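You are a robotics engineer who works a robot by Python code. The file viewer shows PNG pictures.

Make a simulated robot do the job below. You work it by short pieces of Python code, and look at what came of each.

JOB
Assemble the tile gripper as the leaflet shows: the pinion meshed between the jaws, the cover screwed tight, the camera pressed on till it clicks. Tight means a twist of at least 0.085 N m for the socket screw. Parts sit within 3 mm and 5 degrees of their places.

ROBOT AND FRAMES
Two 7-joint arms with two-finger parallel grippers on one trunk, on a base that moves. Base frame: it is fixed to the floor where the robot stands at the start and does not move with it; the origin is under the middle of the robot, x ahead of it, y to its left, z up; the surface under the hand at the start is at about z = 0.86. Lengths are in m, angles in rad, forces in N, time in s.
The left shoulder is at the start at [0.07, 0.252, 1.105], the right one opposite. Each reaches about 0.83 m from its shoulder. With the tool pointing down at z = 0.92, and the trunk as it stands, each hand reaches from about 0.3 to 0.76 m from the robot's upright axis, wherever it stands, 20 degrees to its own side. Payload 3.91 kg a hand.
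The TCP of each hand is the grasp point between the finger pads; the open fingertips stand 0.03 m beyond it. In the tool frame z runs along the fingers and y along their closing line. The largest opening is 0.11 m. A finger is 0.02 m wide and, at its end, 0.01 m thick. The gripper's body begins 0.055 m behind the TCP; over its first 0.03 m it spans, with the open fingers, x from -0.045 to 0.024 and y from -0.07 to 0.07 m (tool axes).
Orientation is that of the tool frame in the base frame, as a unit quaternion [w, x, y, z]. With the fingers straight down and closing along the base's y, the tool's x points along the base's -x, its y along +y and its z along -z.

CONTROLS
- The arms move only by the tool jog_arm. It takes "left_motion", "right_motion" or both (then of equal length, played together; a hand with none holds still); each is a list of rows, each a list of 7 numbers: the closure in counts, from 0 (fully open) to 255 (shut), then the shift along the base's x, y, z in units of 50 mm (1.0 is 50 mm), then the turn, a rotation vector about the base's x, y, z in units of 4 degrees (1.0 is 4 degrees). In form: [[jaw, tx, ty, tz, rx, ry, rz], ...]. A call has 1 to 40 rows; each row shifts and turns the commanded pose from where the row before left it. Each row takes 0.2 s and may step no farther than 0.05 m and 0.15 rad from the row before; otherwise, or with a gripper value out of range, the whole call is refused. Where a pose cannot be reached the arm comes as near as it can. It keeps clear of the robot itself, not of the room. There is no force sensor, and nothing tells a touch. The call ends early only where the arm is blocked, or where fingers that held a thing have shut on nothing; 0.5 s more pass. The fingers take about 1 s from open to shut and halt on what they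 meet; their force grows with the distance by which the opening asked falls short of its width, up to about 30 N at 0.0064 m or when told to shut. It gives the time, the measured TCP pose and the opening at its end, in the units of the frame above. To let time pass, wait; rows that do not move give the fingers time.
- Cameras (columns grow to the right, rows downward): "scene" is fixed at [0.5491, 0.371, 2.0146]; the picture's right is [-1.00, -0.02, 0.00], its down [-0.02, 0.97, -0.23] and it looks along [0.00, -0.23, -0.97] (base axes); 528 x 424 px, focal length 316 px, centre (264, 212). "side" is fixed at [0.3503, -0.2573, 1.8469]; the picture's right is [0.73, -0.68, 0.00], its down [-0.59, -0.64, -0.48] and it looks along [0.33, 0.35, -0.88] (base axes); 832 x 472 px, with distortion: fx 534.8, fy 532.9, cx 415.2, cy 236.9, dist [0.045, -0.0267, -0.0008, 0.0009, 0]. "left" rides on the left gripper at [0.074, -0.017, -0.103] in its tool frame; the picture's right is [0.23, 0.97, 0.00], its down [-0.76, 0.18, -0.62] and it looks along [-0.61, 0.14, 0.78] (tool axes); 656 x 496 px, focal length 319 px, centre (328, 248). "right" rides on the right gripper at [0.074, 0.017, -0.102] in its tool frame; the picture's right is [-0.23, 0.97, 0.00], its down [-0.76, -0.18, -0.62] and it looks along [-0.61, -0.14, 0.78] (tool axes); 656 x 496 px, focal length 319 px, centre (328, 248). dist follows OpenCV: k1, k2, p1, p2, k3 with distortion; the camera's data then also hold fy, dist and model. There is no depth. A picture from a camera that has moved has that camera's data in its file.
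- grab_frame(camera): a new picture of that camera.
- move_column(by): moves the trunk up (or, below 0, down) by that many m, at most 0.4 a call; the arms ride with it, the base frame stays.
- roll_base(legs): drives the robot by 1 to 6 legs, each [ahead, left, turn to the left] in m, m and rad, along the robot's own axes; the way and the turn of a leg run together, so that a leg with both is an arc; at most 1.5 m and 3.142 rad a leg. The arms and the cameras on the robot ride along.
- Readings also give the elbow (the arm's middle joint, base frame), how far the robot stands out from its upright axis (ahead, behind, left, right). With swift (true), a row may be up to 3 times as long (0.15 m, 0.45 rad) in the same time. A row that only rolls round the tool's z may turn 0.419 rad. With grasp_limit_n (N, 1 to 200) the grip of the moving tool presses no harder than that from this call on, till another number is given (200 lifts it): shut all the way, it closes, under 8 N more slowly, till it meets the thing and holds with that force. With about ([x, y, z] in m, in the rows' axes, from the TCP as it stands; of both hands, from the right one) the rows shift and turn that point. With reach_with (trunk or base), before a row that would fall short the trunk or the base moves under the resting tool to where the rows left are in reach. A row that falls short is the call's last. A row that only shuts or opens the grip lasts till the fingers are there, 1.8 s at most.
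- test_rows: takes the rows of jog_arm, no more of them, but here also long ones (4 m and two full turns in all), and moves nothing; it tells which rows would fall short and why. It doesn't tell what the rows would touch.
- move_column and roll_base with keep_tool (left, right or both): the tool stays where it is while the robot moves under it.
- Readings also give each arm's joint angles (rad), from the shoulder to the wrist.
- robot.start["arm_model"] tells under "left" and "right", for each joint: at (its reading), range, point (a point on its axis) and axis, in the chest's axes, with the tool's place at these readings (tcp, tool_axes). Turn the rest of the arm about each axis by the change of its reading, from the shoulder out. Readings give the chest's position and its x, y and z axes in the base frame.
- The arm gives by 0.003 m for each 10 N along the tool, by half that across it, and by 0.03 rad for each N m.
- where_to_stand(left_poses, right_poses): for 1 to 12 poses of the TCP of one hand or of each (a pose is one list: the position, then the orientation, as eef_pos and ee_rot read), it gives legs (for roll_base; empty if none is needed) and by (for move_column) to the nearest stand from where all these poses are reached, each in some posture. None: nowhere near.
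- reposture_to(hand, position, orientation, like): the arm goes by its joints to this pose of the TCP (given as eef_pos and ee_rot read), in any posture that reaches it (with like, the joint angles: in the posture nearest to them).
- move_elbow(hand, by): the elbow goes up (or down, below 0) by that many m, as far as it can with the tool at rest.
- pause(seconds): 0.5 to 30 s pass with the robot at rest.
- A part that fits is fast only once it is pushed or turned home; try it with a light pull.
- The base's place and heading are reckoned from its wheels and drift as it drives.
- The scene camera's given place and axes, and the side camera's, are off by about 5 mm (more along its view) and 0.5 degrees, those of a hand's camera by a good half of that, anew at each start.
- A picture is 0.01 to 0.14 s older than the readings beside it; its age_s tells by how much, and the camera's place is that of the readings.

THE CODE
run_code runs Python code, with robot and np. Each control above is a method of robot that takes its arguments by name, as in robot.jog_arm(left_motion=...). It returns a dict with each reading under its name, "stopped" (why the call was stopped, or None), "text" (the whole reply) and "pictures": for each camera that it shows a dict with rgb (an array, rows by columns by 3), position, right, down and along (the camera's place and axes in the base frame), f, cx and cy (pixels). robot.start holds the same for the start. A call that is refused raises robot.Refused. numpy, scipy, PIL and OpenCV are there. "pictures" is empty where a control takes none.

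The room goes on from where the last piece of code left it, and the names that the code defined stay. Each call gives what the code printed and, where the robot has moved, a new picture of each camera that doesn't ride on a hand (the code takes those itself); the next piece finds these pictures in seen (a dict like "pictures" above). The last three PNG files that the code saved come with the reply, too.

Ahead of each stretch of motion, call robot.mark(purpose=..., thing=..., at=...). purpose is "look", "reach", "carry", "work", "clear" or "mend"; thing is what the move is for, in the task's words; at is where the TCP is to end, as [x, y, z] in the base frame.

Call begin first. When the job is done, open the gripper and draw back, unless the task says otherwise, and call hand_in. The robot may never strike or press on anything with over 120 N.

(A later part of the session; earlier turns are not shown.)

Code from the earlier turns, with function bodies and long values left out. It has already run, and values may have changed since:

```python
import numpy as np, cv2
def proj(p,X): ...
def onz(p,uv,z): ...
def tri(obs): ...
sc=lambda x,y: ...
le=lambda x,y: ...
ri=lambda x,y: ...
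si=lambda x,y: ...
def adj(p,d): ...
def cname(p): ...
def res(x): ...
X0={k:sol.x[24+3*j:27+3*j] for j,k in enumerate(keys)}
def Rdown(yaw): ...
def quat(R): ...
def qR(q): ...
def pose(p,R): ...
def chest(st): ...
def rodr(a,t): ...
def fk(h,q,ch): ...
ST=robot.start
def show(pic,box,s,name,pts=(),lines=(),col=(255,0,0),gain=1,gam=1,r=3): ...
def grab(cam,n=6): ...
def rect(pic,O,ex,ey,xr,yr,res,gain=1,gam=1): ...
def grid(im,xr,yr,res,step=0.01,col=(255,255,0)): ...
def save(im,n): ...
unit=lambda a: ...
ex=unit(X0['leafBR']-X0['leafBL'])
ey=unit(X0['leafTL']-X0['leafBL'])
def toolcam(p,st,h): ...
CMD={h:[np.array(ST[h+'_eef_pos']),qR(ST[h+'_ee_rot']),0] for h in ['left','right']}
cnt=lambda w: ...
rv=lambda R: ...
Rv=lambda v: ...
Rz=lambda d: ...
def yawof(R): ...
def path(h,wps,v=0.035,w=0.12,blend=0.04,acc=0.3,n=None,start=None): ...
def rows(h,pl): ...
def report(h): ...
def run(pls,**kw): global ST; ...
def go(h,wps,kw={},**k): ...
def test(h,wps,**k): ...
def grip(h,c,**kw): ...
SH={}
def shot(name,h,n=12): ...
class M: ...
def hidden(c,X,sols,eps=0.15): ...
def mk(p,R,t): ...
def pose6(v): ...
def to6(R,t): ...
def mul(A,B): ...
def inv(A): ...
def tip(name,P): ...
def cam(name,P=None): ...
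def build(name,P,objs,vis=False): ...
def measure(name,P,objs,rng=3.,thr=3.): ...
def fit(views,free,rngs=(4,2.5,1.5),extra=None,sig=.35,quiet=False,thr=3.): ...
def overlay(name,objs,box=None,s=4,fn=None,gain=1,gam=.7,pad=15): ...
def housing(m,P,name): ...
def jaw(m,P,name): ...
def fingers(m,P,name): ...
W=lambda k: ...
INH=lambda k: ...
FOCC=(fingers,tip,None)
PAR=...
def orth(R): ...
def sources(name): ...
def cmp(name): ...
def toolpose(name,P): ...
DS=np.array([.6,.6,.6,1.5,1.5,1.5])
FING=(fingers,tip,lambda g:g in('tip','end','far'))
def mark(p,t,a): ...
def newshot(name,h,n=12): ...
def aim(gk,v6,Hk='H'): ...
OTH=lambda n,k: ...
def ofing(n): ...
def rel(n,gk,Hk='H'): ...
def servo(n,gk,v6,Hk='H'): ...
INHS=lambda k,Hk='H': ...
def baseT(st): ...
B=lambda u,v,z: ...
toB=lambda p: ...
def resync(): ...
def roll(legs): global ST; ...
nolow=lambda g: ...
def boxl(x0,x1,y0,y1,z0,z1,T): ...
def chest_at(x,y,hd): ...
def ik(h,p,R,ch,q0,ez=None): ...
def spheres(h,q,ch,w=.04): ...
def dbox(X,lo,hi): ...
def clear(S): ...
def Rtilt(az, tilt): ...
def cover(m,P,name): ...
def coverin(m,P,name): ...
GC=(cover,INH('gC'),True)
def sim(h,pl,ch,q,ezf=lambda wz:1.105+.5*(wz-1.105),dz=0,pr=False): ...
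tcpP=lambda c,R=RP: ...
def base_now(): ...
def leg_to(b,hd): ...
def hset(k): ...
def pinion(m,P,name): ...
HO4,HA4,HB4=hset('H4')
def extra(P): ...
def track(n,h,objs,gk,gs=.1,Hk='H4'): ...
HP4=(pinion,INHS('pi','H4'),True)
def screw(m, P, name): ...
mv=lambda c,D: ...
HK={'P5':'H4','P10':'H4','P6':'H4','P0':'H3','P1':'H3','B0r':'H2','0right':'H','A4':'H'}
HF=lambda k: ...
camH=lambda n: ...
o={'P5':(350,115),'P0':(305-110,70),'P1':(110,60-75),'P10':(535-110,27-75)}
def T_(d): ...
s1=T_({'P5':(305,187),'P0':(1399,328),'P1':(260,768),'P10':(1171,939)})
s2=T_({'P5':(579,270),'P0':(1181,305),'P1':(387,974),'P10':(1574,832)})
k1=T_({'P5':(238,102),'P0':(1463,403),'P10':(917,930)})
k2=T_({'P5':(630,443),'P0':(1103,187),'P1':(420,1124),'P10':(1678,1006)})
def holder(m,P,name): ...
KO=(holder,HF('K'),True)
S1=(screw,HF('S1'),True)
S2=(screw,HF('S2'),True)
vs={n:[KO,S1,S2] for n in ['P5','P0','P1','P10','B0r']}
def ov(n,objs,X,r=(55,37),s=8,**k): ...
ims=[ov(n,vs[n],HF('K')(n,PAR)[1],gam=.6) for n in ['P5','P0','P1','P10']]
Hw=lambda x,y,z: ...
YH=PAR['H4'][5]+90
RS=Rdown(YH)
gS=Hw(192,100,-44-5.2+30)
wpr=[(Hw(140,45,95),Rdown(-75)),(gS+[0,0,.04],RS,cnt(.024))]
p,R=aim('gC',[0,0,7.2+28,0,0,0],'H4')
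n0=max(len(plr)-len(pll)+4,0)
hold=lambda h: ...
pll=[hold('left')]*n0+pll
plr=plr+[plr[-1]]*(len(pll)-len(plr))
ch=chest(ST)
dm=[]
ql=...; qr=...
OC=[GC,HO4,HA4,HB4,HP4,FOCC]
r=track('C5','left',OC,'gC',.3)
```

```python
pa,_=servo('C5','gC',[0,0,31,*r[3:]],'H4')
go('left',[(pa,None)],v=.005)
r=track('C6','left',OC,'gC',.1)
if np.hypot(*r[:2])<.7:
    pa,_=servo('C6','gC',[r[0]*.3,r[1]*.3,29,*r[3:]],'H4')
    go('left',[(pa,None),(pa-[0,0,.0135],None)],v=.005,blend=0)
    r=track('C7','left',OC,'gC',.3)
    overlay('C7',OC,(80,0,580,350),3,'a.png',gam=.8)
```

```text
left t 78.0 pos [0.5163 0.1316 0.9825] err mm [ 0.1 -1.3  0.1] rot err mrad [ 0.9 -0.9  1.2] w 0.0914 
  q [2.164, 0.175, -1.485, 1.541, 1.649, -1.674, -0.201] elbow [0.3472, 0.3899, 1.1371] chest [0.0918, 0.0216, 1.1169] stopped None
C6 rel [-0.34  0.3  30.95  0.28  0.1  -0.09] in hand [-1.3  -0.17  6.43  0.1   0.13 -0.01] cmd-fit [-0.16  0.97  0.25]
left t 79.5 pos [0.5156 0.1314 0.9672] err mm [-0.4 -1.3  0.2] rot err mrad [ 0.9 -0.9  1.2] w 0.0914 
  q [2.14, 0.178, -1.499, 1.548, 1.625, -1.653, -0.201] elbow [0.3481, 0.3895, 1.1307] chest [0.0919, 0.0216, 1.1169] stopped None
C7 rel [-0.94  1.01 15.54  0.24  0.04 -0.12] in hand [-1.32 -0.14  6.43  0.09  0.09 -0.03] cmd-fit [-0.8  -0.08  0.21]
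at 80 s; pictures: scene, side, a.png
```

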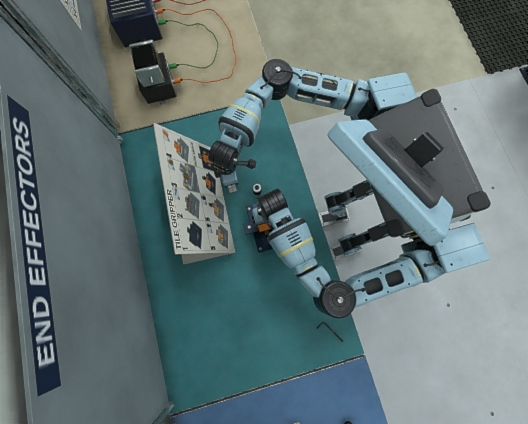

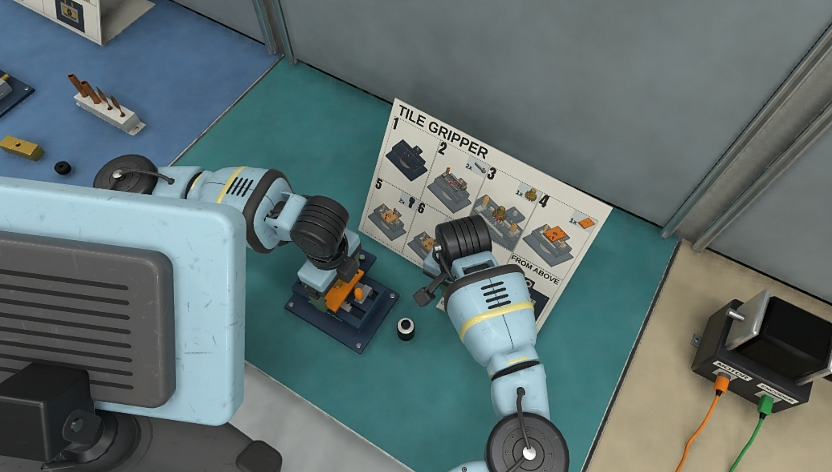

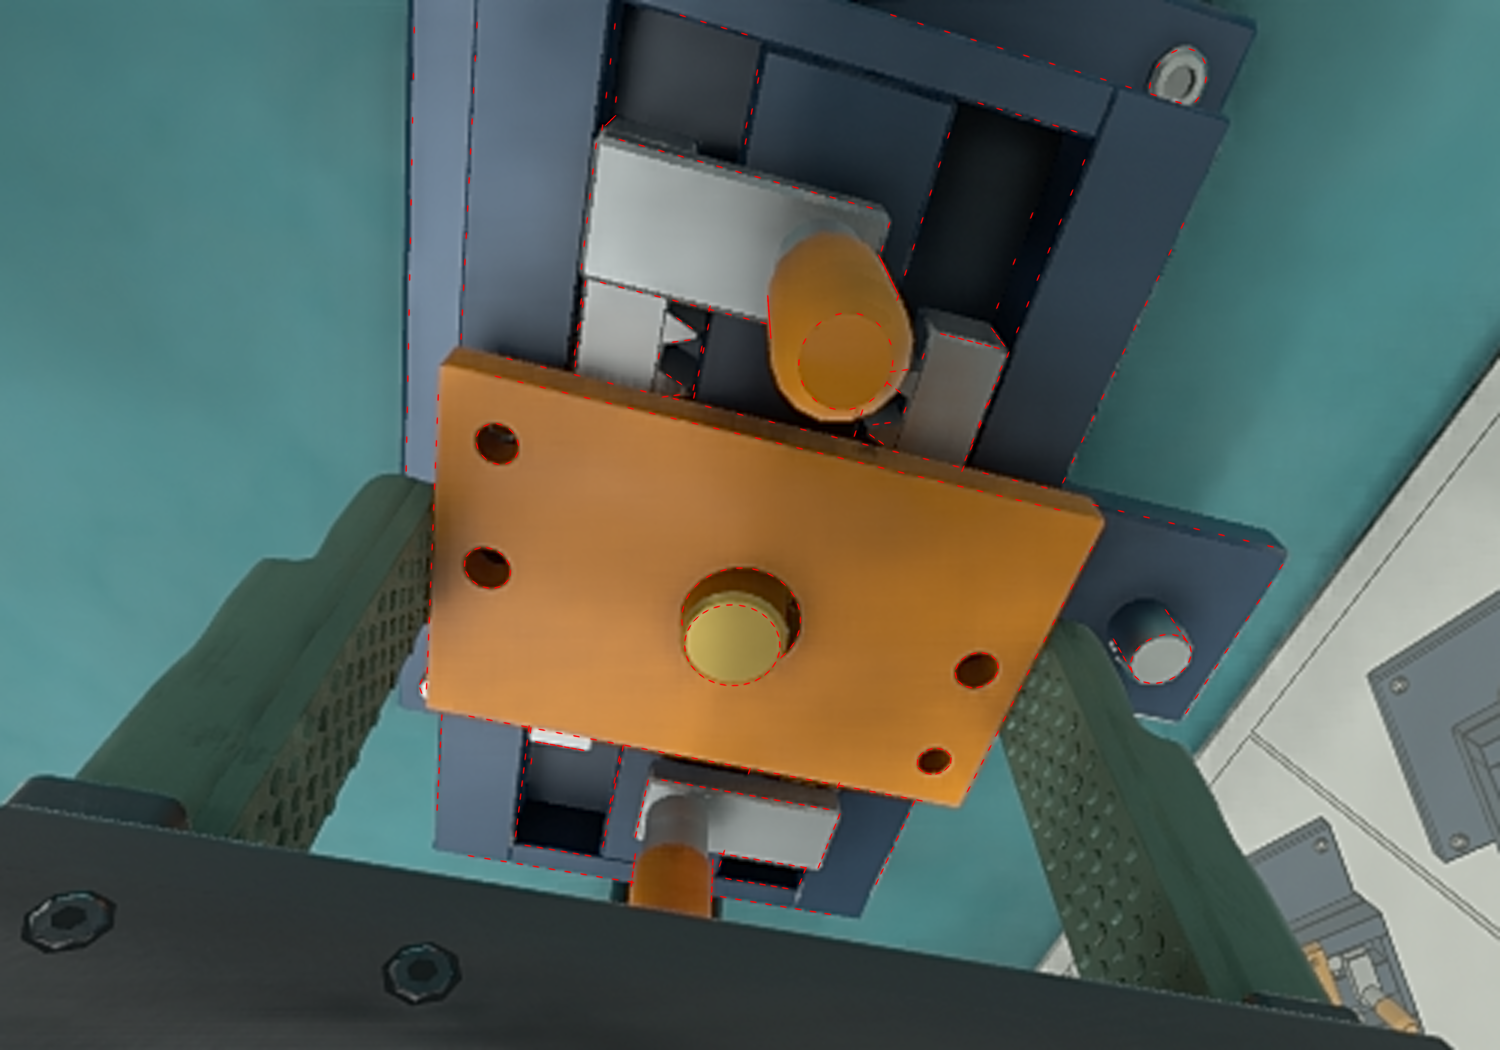

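```python
pa,_=servo('C7','gC',[0,0,14.5,*r[3:]],'H4')
go('left',[(pa,None),(pa-[0,0,.004],None)],v=.0025,blend=0)
r=track('C8','left',OC,'gC',.3)
if np.hypot(*r[:2])<.8 and r[2]<11.5:
    pa,_=servo('C8','gC',[0,0,7.0,*r[3:]],'H4')
    go('left',[(pa,None)],v=.0025)
    r=track('C9','left',OC,'gC',.3)
    overlay('C9',OC,(80,0,580,350),3,'a.png',gam=.8)
```

```text
left t 80.7 pos [0.5166 0.1301 0.9629] err mm [ 1.3 -1.4  1. ] rot err mrad [ 4.1 -3.3  1.2] w 0.0914 
  q [2.147, 0.178, -1.52, 1.553, 1.632, -1.635, -0.195] elbow [0.3473, 0.39, 1.1292] chest [0.0908, 0.0219, 1.117] stopped None
C8 rel [ 0.01 -0.32 10.99  0.32  0.09 -0.05] in hand [-1.33 -0.16  6.46  0.09  0.08 -0.03] cmd-fit [-0.5   0.06 -0.25]
left t 81.7 pos [0.5155 0.1296 0.9588] err mm [-0.1 -2.   0.9] rot err mrad [-0.7  0.4  0. ] w 0.0914 
  q [2.142, 0.178, -1.522, 1.553, 1.63, -1.63, -0.197] elbow [0.3484, 0.3899, 1.1285] chest [0.0907, 0.0219, 1.117] stopped None
C9 rel [ 0.11 -0.33  8.    0.18 -0.03 -0.09] in hand [-1.33 -0.17  6.44  0.1   0.09 -0.01] cmd-fit [-0.27  0.19 -1.27]
at 82 s; pictures: scene, side, a.png
```

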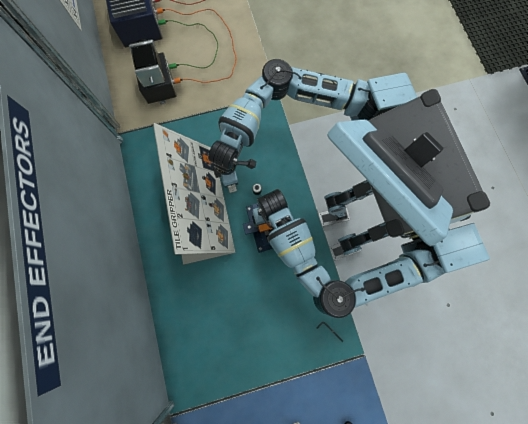

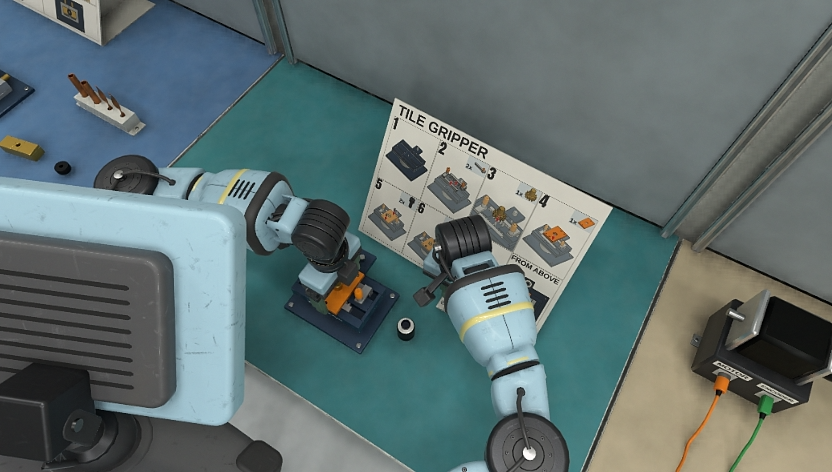

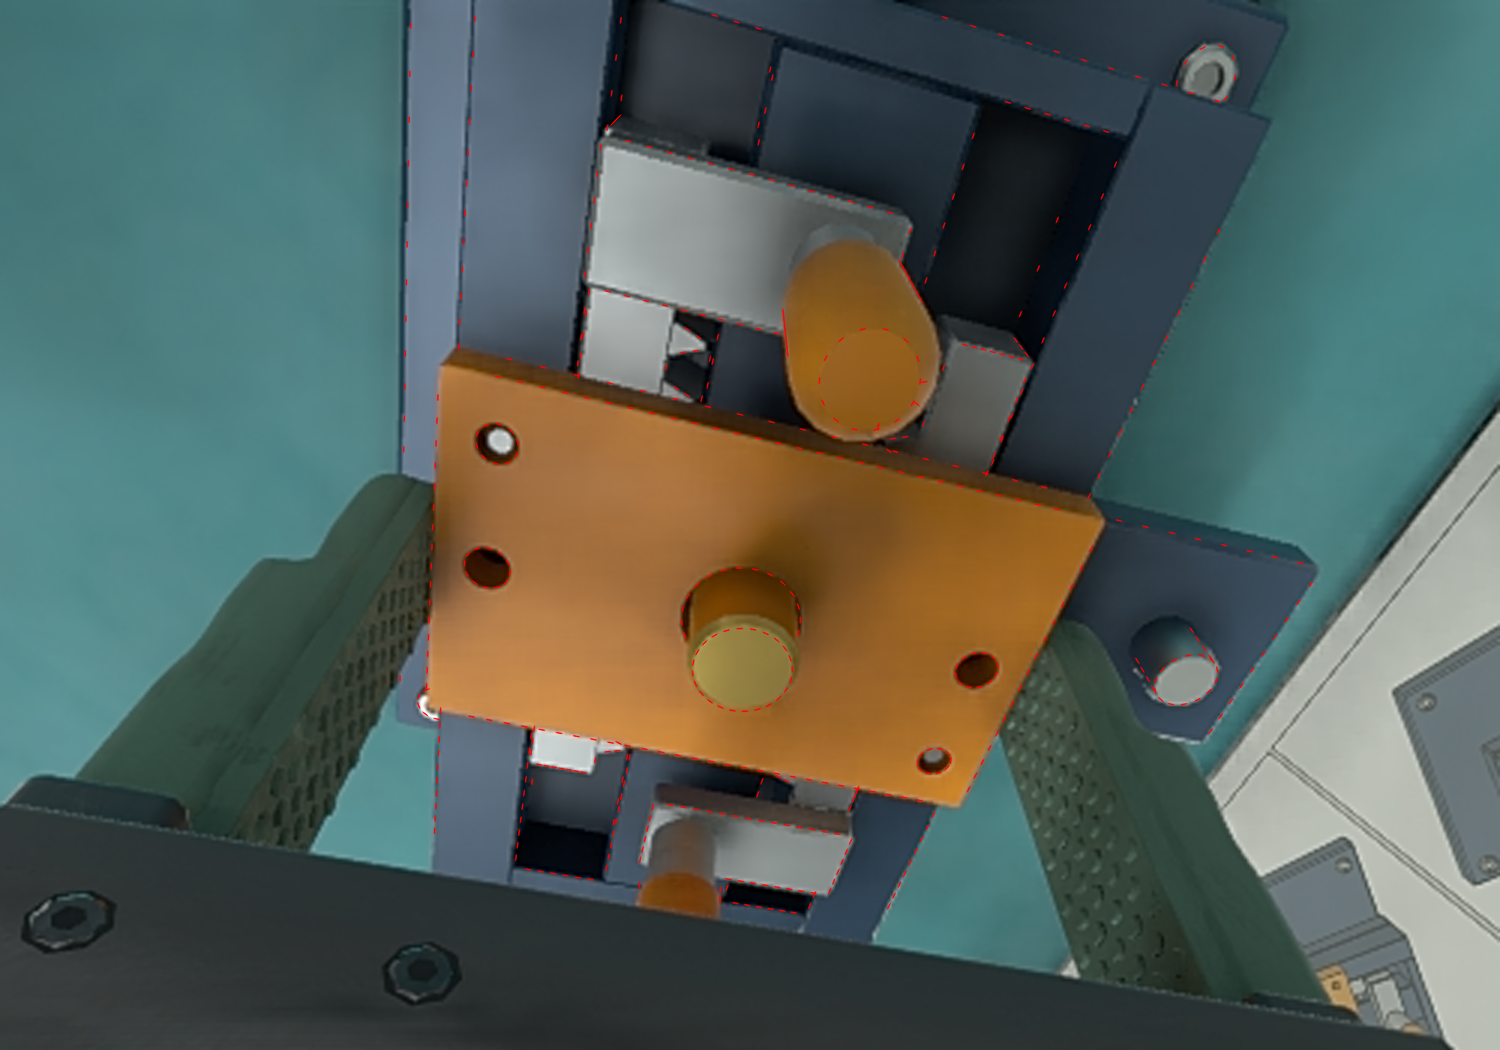

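```python
PAR['cv']=r.copy();PAR['cv'][3:5]=0;HC4=(cover,INHS('cv','H4'),True)
PAR.update(ssr=2.9,sst=2.4,sL=16.);PAR['S1'][3:5]=0;PAR['S2'][3:5]=0
head=lambda g:g in('top','bot','side')
S1=(screw,HF('S1'),head);S2=(screw,HF('S2'),head)
DT=DS*[2,2,2,.7,.7,.7]
fit({'S0':[KO,S1,S2,HO4,FOCC]},{'d_S0':DT},quiet=True);cmp('S0')
pl_park=Hw(-270,-20,115)
mark('clear','cover',pl_park)
grip('left',0)
go('left',[(CMD['left'][0]+[0,0,.03],None)],v=.02)
newshot('C10','left');fit({'C10':[HC4,HO4,HA4,HB4,HP4,FOCC]},{'d_C10':DT,'cv':[1,1,1,.5,.5,1]})
pll=path('left',[(CMD['left'][0]+[0,0,.05],None),(pl_park,Rdown(-55))],blend=.025)
Rc,pc=toolpose('S0',PAR);gS=Hw(192,100,-44-5.0+30)
plr=path('right',[(CMD['right'][0]+gS-pc,RS@Rc.T@CMD['right'][1])],n=len(pll)//2);plr=[hold('right')]*(len(pll)-len(plr))+plr
mark('reach','first screw',gS)
run({'left':pll,'right':plr})
newshot('S1','right');fit({'S1':[KO,S1,S2,HO4,FOCC]},{'d_S1':DT},quiet=True);cmp('S1')
print(to6(*mul(inv(tip('S1',PAR)),HF('S1')('S1',PAR))))
overlay('S1',[KO,S1,S2,FING],(220,140,440,290),6,'a.png',gam=.6)
```

```text
S0 cam [663.5 -22.6 949. ] [ 0.4 -0.8  1.5]
S0 tcp [664.4 -24.9 949.5] [-1.7 -0.  -0. ]
S0 fk [664.2 -23.7 947.9] [0.  0.1 0.6]
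S0 cmd/fit [664.8 -24.1 948.4] [4.2 0.8 2.8]
S0 fit [663.  -24.1 949.1] [0. 0. 0.]
left t 82.3 pos [0.5157 0.1312 0.9592] err mm [ 0.1 -0.4  1.3] rot err mrad [-0.7  0.4  0. ] w 0.1093 
  q [2.14, 0.178, -1.522, 1.553, 1.628, -1.63, -0.195] elbow [0.3468, 0.3888, 1.1312] chest [0.0908, 0.0219, 1.1169] stopped None
left t 83.5 pos [0.5148 0.1303 0.9885] err mm [-0.8 -1.3  0.6] rot err mrad [-1.9 -1.2  0. ] w 0.1093 
  q [2.18, 0.173, -1.484, 1.538, 1.665, -1.677, -0.201] elbow [0.3481, 0.3878, 1.1417] chest [0.0907, 0.0219, 1.117] stopped None
C10 n 611 med|r| 0.23; 
   d_C10 [ 0.74  1.08  0.15  0.32 -0.71 -0.07] +- [0.05 0.05 0.08 0.71 0.64 0.48]
   cv [ 0.08 -0.29  8.02 -0.    0.11 -0.12] +- [0.08 0.07 0.19 0.27 0.21 0.12]

left t 86.3 pos [0.4213 0.3864 1.0441] err mm [-0.6 -0.3  1.5] rot err mrad [-1.8  0.9  4. ] w 0.1093 
  q [2.246, 0.911, -1.395, 1.902, 1.773, -1.826, -0.213] elbow [0.1829, 0.5648, 1.1485] chest [0.0908, 0.022, 1.1166] stopped None
right t 86.3 pos [ 0.6656 -0.0248  0.9092] err mm [-1.  -0.6  1.2] rot err mrad [-3.9 -2.8  0.3] w 0.0232 
  q [2.114, 0.592, -1.646, 1.431, -1.538, 1.517, -2.306] elbow [0.5037, -0.2896, 1.1145] chest [0.0908, 0.022, 1.1166] stopped None
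S1 cam [665.9 -25.2 909.9] [-0.1 -0.7 -0.1]
S1 tcp [665.6 -24.8 909.2] [-0.7  0.1 -0.1]
S1 fk [665.2 -24.7 909.1] [-1.  -0.5  1.7]
S1 cmd/fit [666.6 -24.2 908. ] [ 3.2  2.9 -0.4]
S1 fit [665.  -24.9 908.8] [0. 0. 0.]
[ -0.0515   0.7485   4.7824  -0.1298  -0.0219 -90.1847]
at 86 s; pictures: scene, side, a.png
```

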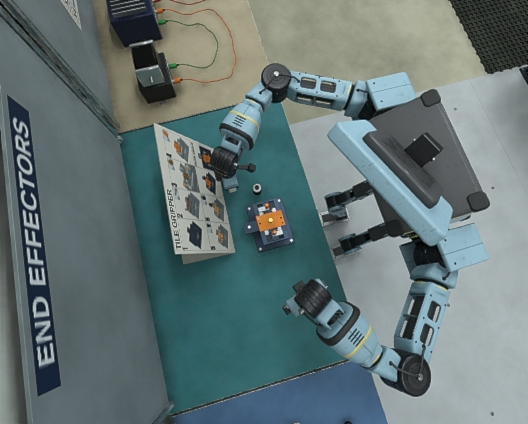

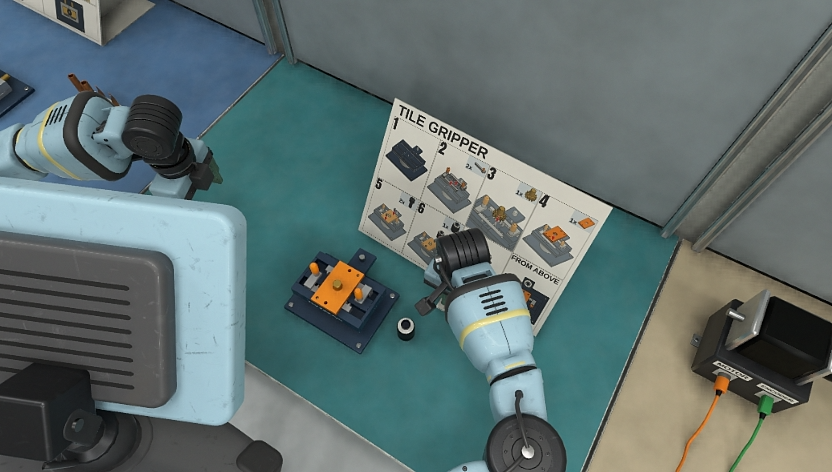

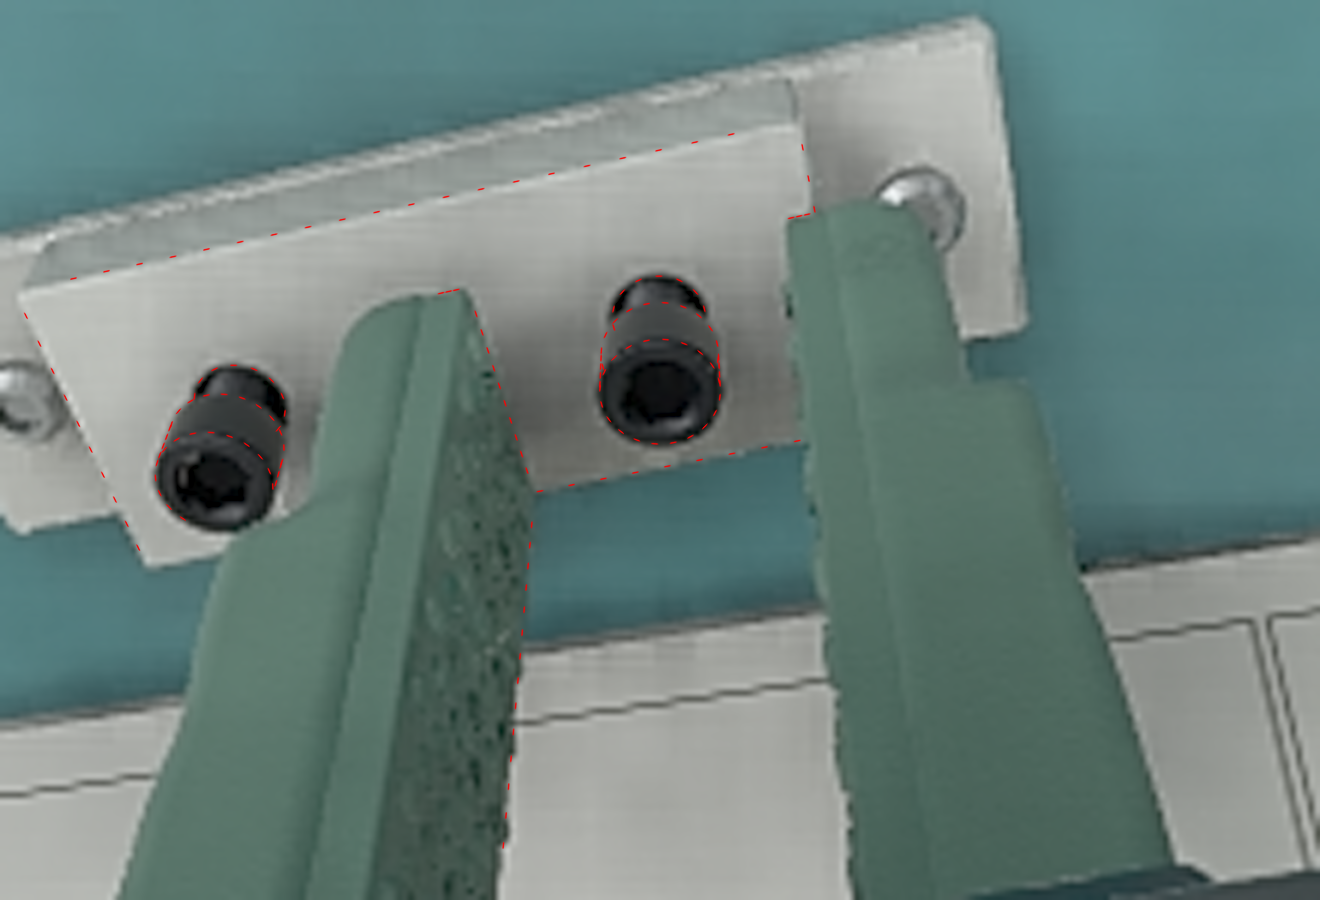

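```python
c=CMD['right'];run({'right':[(c[0]+c[1]@[0,.0007,0],c[1],cnt(.018)),(c[0]+c[1]@[0,.0007,0],c[1],255)]})
newshot('S2','right')
PAR['gS']=np.array([0,0,4.8,0,0,-90.]);GS=(screw,INH('gS'),True)
assert .006<ST['right_gripper_width']<.011
p,R=aim('gS',[0,38,38,0,0,0],'H4')
mark('carry','first screw',p-[0,0,.015])
p0=CMD['right'][0]
go('right',[(p0+[0,0,.018],None)],v=.008)
newshot('S3','right')
go('right',[(p0+[0,0,.10],None),(p+[0,0,.022],R),(p,R)],blend=.04)
newshot('S4','right')
OS=[HC4,HO4,HA4,HB4,HP4,FOCC]
fit({'S4':OS+[(screw,INH('gS'),None)]},{'d_S4':DT},quiet=True);print(rel('S4','gS','H4'))
ims=[overlay(n,[GS,FOCC],(295,160,365,230),9,gam=.5) for n in ['S2','S3','S4']]
ims2=[show(SH[n],(295,160,365,230),9,None,gam=.5) for n in ['S2','S3','S4']]
save(np.vstack([np.hstack(ims),np.hstack(ims2)]),'a.png')
overlay('S4',OS+[GS],(100,0,560,330),3,'b.png',gam=.8)
```

```text
right t 87.4 pos [ 0.6635 -0.0239  0.9079] err mm [-2.9 -0.4 -0.1] rot err mrad [-3.9 -2.8  0.3] w 0.0087 
  q [2.112, 0.592, -1.646, 1.435, -1.538, 1.515, -2.3] elbow [0.5071, -0.2882, 1.1182] chest [0.0908, 0.0219, 1.1166] stopped None
right t 88.7 pos [ 0.6653 -0.0243  0.9277] err mm [-1.1 -0.8  1.7] rot err mrad [-3.9 -2.8  0.3] w 0.0087 
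  q [2.138, 0.59, -1.63, 1.431, -1.52, 1.548, -2.304] elbow [0.5047, -0.2883, 1.1221] chest [0.0908, 0.0219, 1.1166] stopped None
right t 91.3 pos [0.5501 0.1429 0.9925] err mm [-2.1 -0.4  1.7] rot err mrad [ 0.3 -2.   3.1] w 0.0087 
  q [2.236, 0.208, -1.576, 1.44, -1.421, 1.618, -1.906] elbow [0.5033, -0.1645, 1.1645] chest [0.0908, 0.0205, 1.1194] stopped None
[-0.7339 35.0971 39.036   0.107   0.0342  0.1778]
at 91 s; pictures: scene, side, a.png, b.png
```

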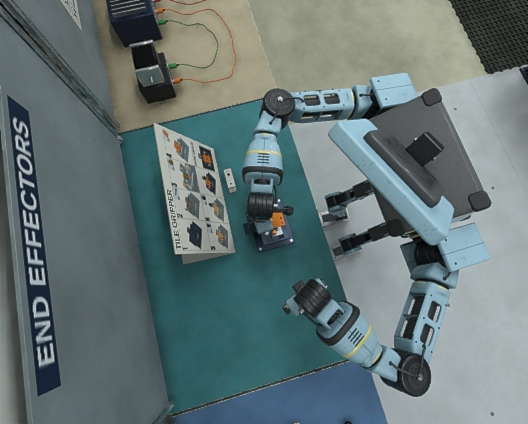

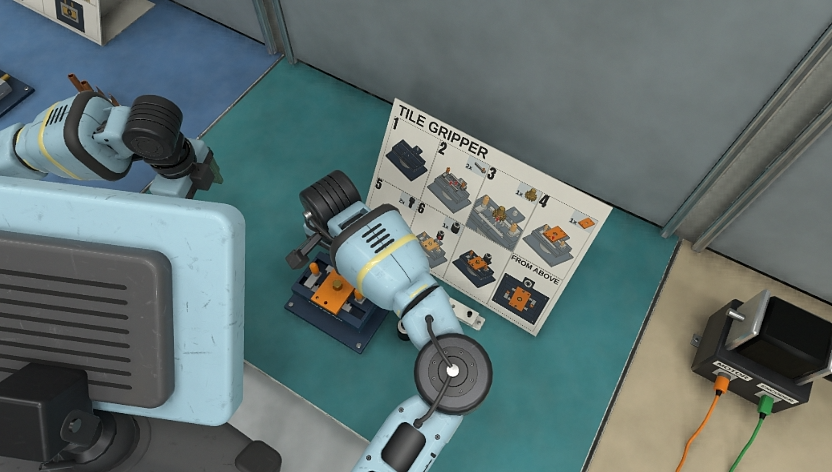

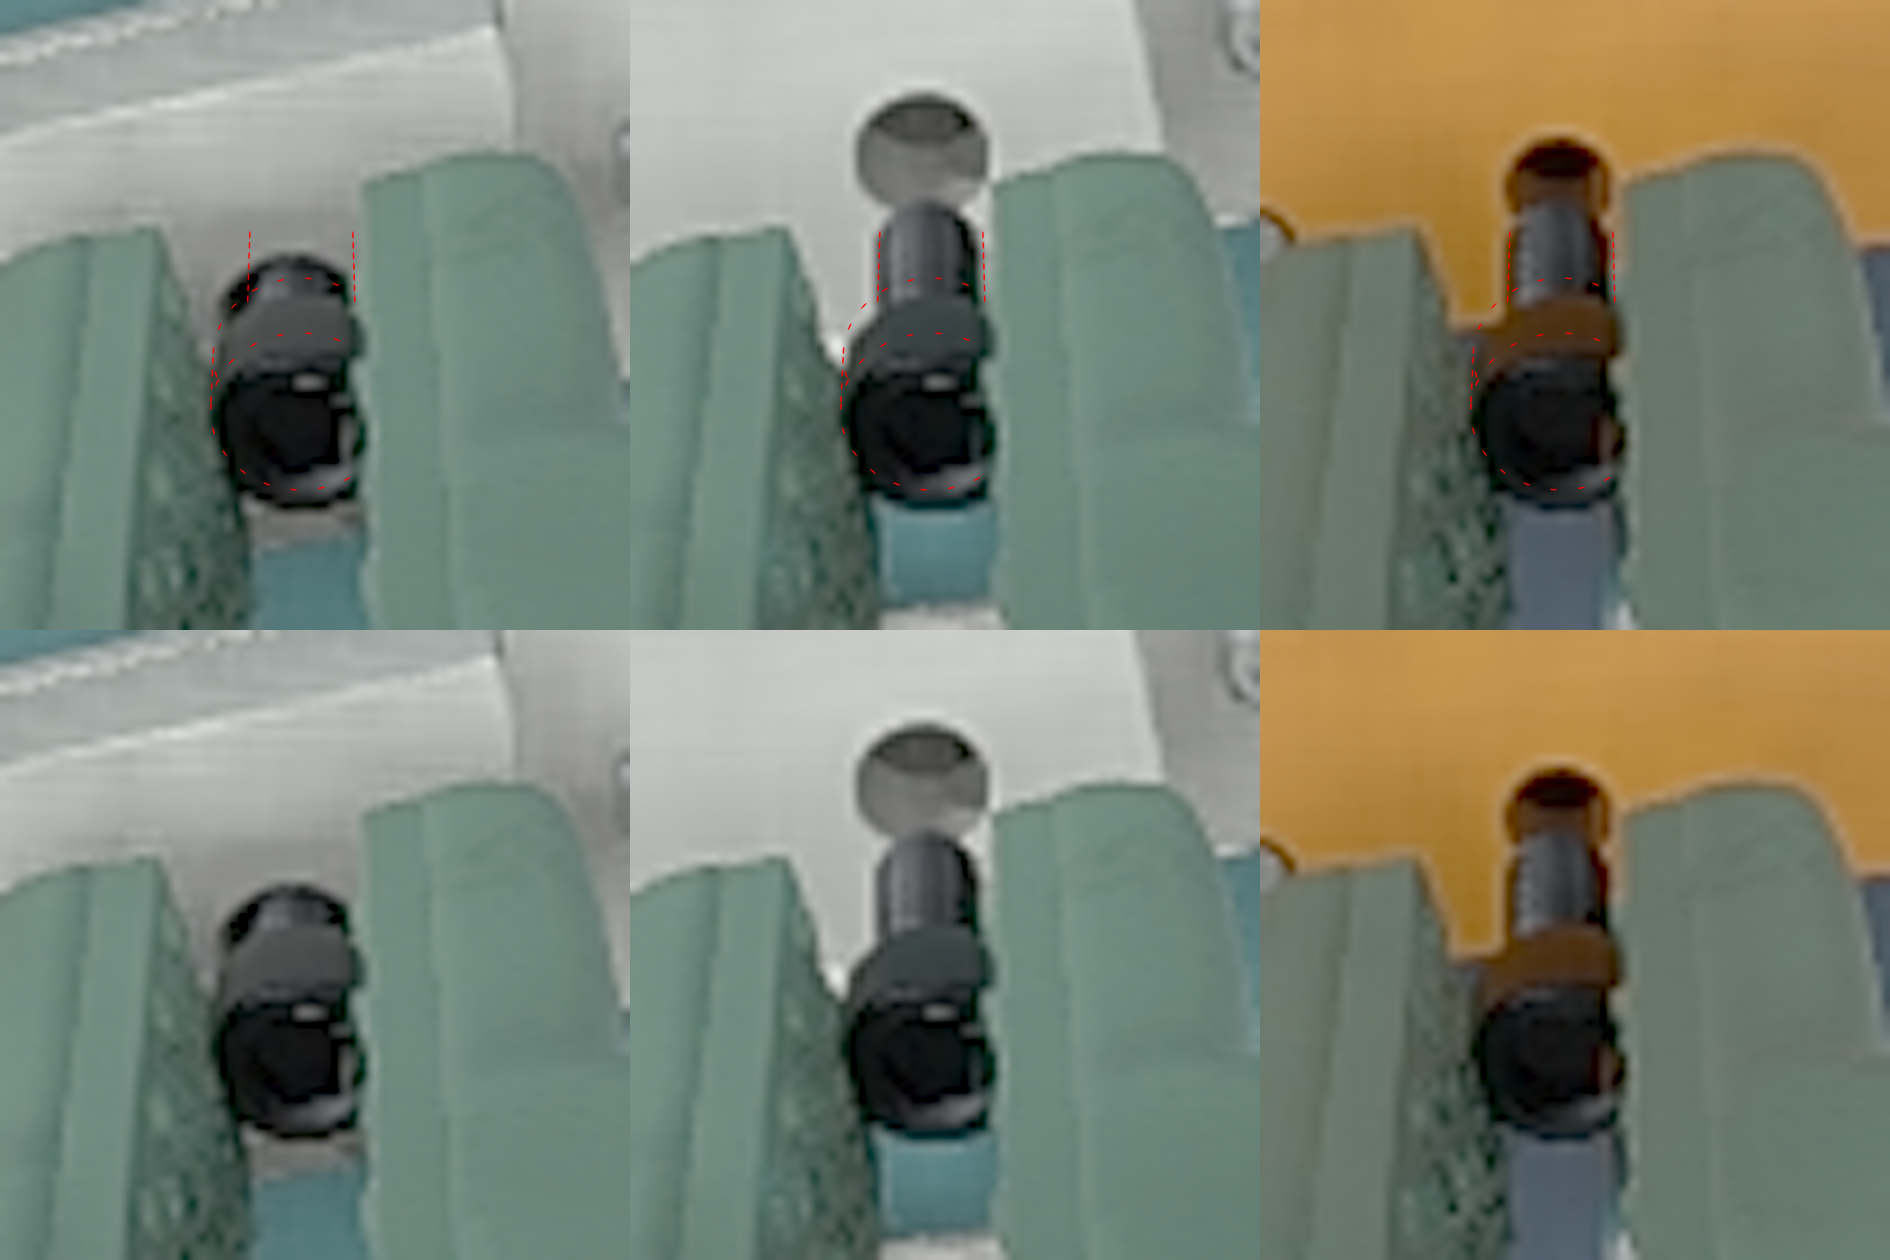

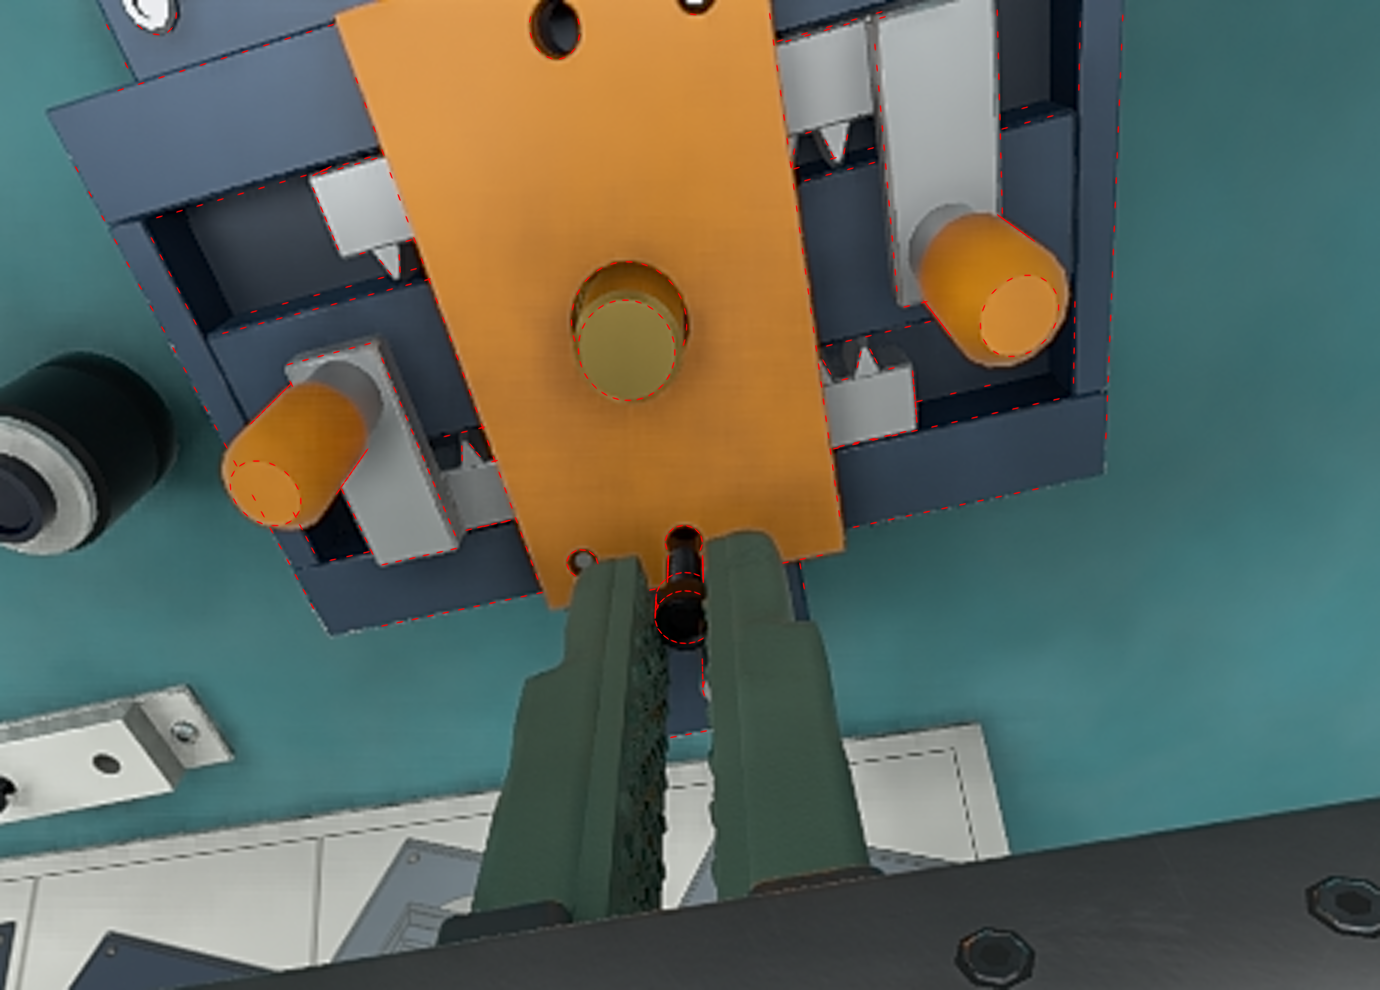

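```python
fit({'S2':[KO,S2,(screw,HF('S1'),None),HO4,FOCC]},{'d_S2':DT},quiet=True);cmp('S2')
PAR['gS']=to6(*mul(inv(tip('S2',PAR)),HF('S1')('S2',PAR)));print(PAR['gS'])
def screw(m,P,name):
    r,h=P['sr'],P['sh']
    m.circ(0,0,0,P['srt'],20,'top');m.circ(0,0,-h,r,20,'bot');m.sil(0,0,-h,0,r,4,'side');m.cyl(0,0,-h,-.3,r)
    m.sil(0,0,-h-P['sL'],-h,P['ssr'],10,'shank');m.circ(0,0,-h-P['sL'],P['ssr'],16,'tip');m.cyl(0,0,-h-P['sL'],-h,P['ssr'])
GS=(screw,INH('gS'),True);S1=(screw,HF('S1'),head);S2=(screw,HF('S2'),head)
fit({'S3':[(screw,INH('gS'),lambda g:g in('shank','tip')),FOCC]},{'sL':3,'ssr':.3},(2,1.5,1))
ims=[overlay(n,[GS,FOCC],(305,170,355,225),11,gam=.5) for n in ['S2','S3','S4']]
save(np.hstack(ims),'a.png')
print(rel('S4','gS','H4'));print(ST['text'])
for sgn,n in[(1,3),(-1,13)]:
    print(robot.test_rows(right_motion=[[255,0,0,-.3,0,0,0]]+[[255,0,0,0,0,0,sgn*5.2]]*n)['text'])
save(rect(cam('B0r'),X0['leafBR'],ex,ey,(-.36,-.30),(.095,.135),.00006),'b.png')
```

```text
S2 cam [665.5 -23.5 908. ] [ 0.2 -2.1  1.7]
S2 tcp [663.5 -23.9 907.9] [-1.1  0.5 -0.2]
S2 fk [663.8 -23.8 908. ] [-0.   1.3 -0.3]
S2 cmd/fit [666.4 -23.5 908. ] [ 2.8  3.3 -0.4]
S2 fit [663.8 -23.8 908.2] [0. 0. 0.]
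[  0.7869  -0.6817   5.3818  -0.16    -0.0368 -90.1871]
S3 n 16 med|r| 0.20; 
   sL 14.9 +- [0.49];   ssr 2.7 +- [0.1];
[-0.0543 35.8851 39.6188 -0.053  -0.0022 -0.0093]
t: 91.3
left_eef_pos: [0.4225, 0.3861, 1.0442]
left_ee_rot: [0.0, 0.461, 0.888, -0.001]
left_gripper_width: 0.1093
left_joint angles: [2.234, 0.909, -1.393, 1.904, 1.766, -1.822, -0.213]
left_elbow: [0.181, 0.5649, 1.1492]
right_eef_pos: [0.5501, 0.1429, 0.9925]
right_ee_rot: [0.001, -0.141, 0.99, 0.0]
right_gripper_width: 0.0087
right_joint angles: [2.236, 0.208, -1.576, 1.44, -1.421, 1.618, -1.906]
right_elbow: [0.5033, -0.1645, 1.1645]
right joints allow a turn about the tool's z of: [5.411, -1.047]
trunk travel left (down, up): [-0.372, 0.142]
robot x, y, heading: [0.0375, 0.0066, 0.282]
stands out: [0.573, 0.3, 0.567, 0.353]
chest position: [0.0908, 0.0205, 1.1194]
chest axes: [[0.8398, 0.2443, -0.4849], [-0.2792, 0.9602, 0.0001], [0.4656, 0.1353, 0.8746]]
every row is in reach
every row is in reach
at 91 s; pictures: scene, side, a.png, b.png
```

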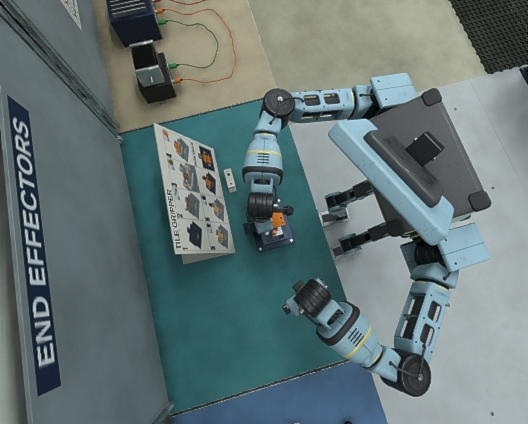

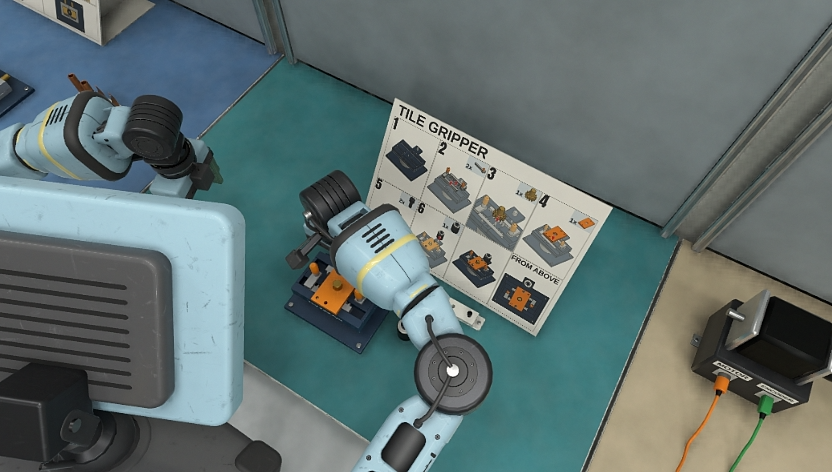

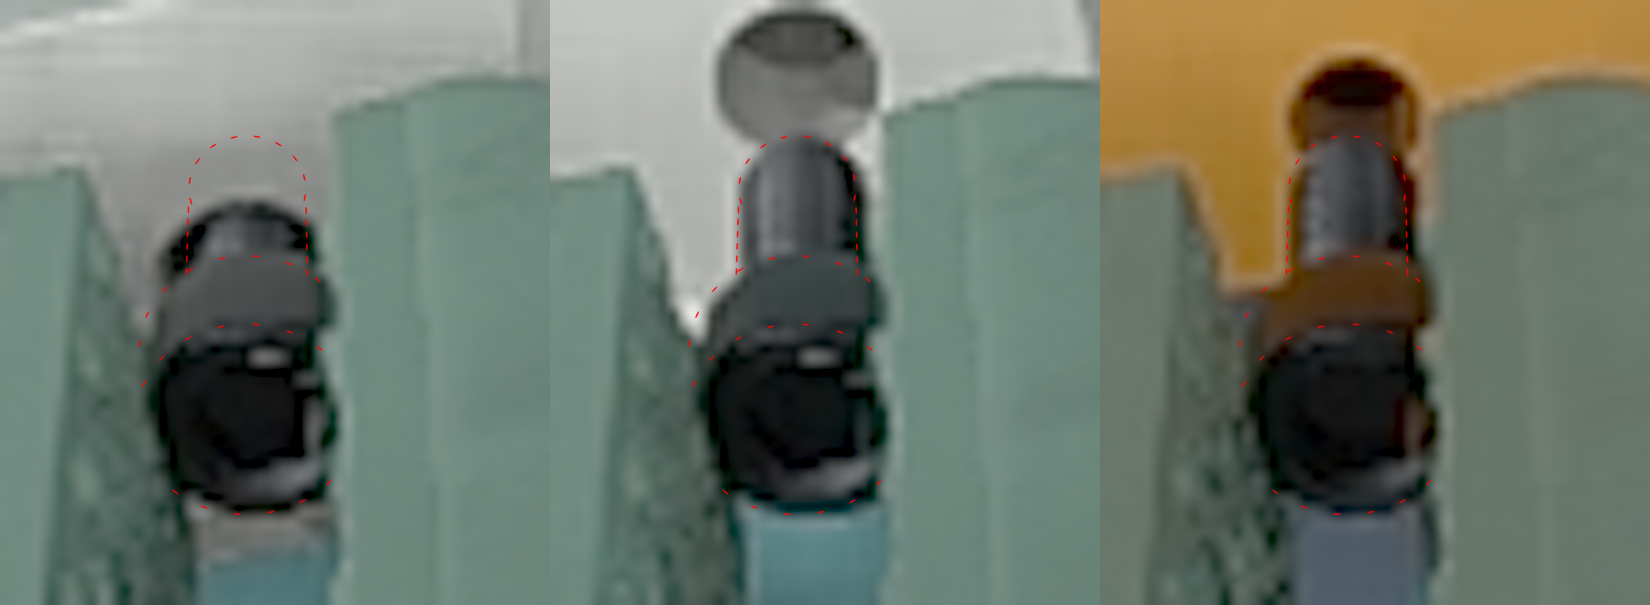

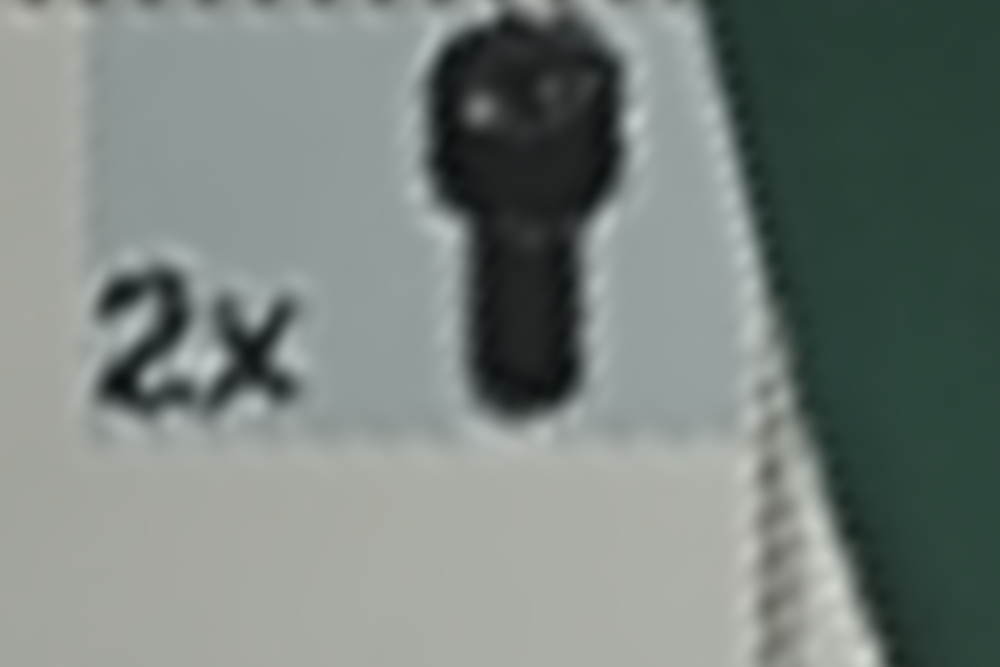

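```python
PAR['gS'][1]=-.2;PAR['ssr']=2.55
fit({n:[(screw,INH('gS'),lambda g:g in('shank','tip'))] for n in['S3','S4']},{'sL':3,'ssr':.3,'gS':[0,.5,0,0,0,0]},(2,1.5,1))
def trk(n,gk='gS',objs=None):
    newshot(n,'right',8);fit({n:(objs or OS)+[(screw,INH(gk),None)]},{'d_'+n:DT},quiet=True);r=rel(n,gk,'H4')
    Rc,pc=toolpose(n,PAR)
    print(n,'rel',np.round(r,2),'cmd-fit',np.round((SH[n]['cmd'][0]-pc)*1e3,2),np.round(rv(SH[n]['cmd'][1]@Rc.T)*1e3,1));return r
r=rel('S4','gS','H4');pa,_=servo('S4','gS',[0,37.9,31.5,*r[3:]],'H4')
go('right',[(pa,None)],v=.005)
r=trk('S5')
if np.hypot(r[0],r[1]-37.9)<.8:
    pa,_=servo('S5','gS',[r[0]*.2,37.9+(r[1]-37.9)*.2,30.3,*r[3:]],'H4')
    go('right',[(pa,None),(pa-[0,0,.005],None)],v=.0025,blend=0)
    r=trk('S6')
    save(np.hstack([overlay(n,[GS]+OS,(285,150,375,235),9,gam=.5) for n in ['S5','S6']]),'a.png')
```

```text
S3 n 22 med|r| 0.06; S4 n 21 med|r| 0.05; 
   sL 14.05 +- [0.27];   ssr 2.96 +- [0.05];   gS [  0.79  -0.38   5.38  -0.16  -0.04 -90.19] +- [0.05]

right t 92.4 pos [0.5535 0.1431 0.984 ] err mm [-0.7 -0.4  1.3] rot err mrad [ 2.3 -1.7  5.1] w 0.0087 
  q [2.222, 0.208, -1.585, 1.431, -1.435, 1.606, -1.916] elbow [0.5026, -0.1641, 1.158] chest [0.0907, 0.0207, 1.1194] stopped None
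S5 rel [ 0.56 39.72 30.49 -0.02  0.01  0.01] cmd-fit [ 1.14  0.16 -0.03] [-1.4  2.2 -3.4]
at 92 s; pictures: scene, side
```

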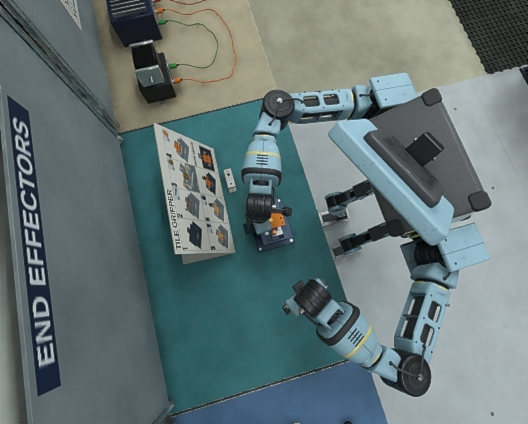

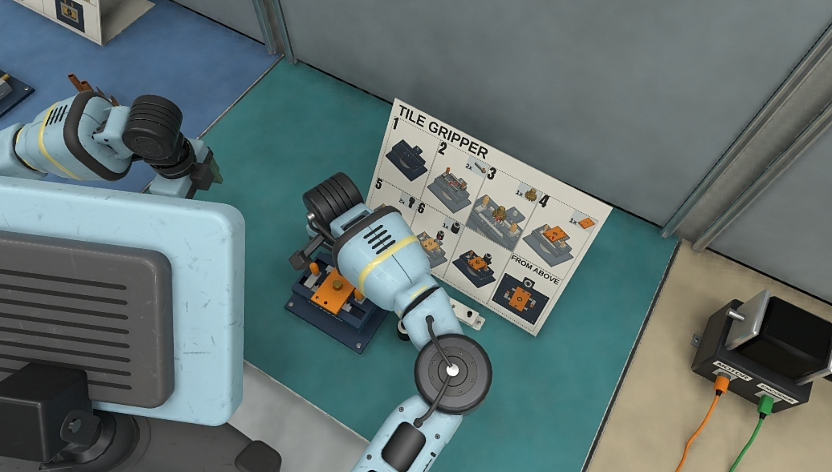

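```python
pa,_=servo('S5','gS',[0.05,38.0,30.3,*r[3:]],'H4')
go('right',[(pa,None)],v=.005)
r=trk('S6')
save(np.hstack([overlay(n,[GS]+OS,(285,150,375,235),9,gam=.5) for n in ['S5','S6']]),'a.png')
```

```text
right t 93.1 pos [0.552  0.1437 0.9832] err mm [-0.4  0.2  0.7] rot err mrad [ 0.3 -2.   5.1] w 0.0087 
  q [2.222, 0.208, -1.583, 1.438, -1.435, 1.604, -1.911] elbow [0.5026, -0.1641, 1.158] chest [0.0907, 0.0207, 1.1194] stopped None
S6 rel [-0.09 38.   30.37 -0.01  0.01  0.03] cmd-fit [ 1.19  0.03 -0.09] [-1.5  2.4 -3.7]
at 93 s; pictures: scene, side, a.png
```

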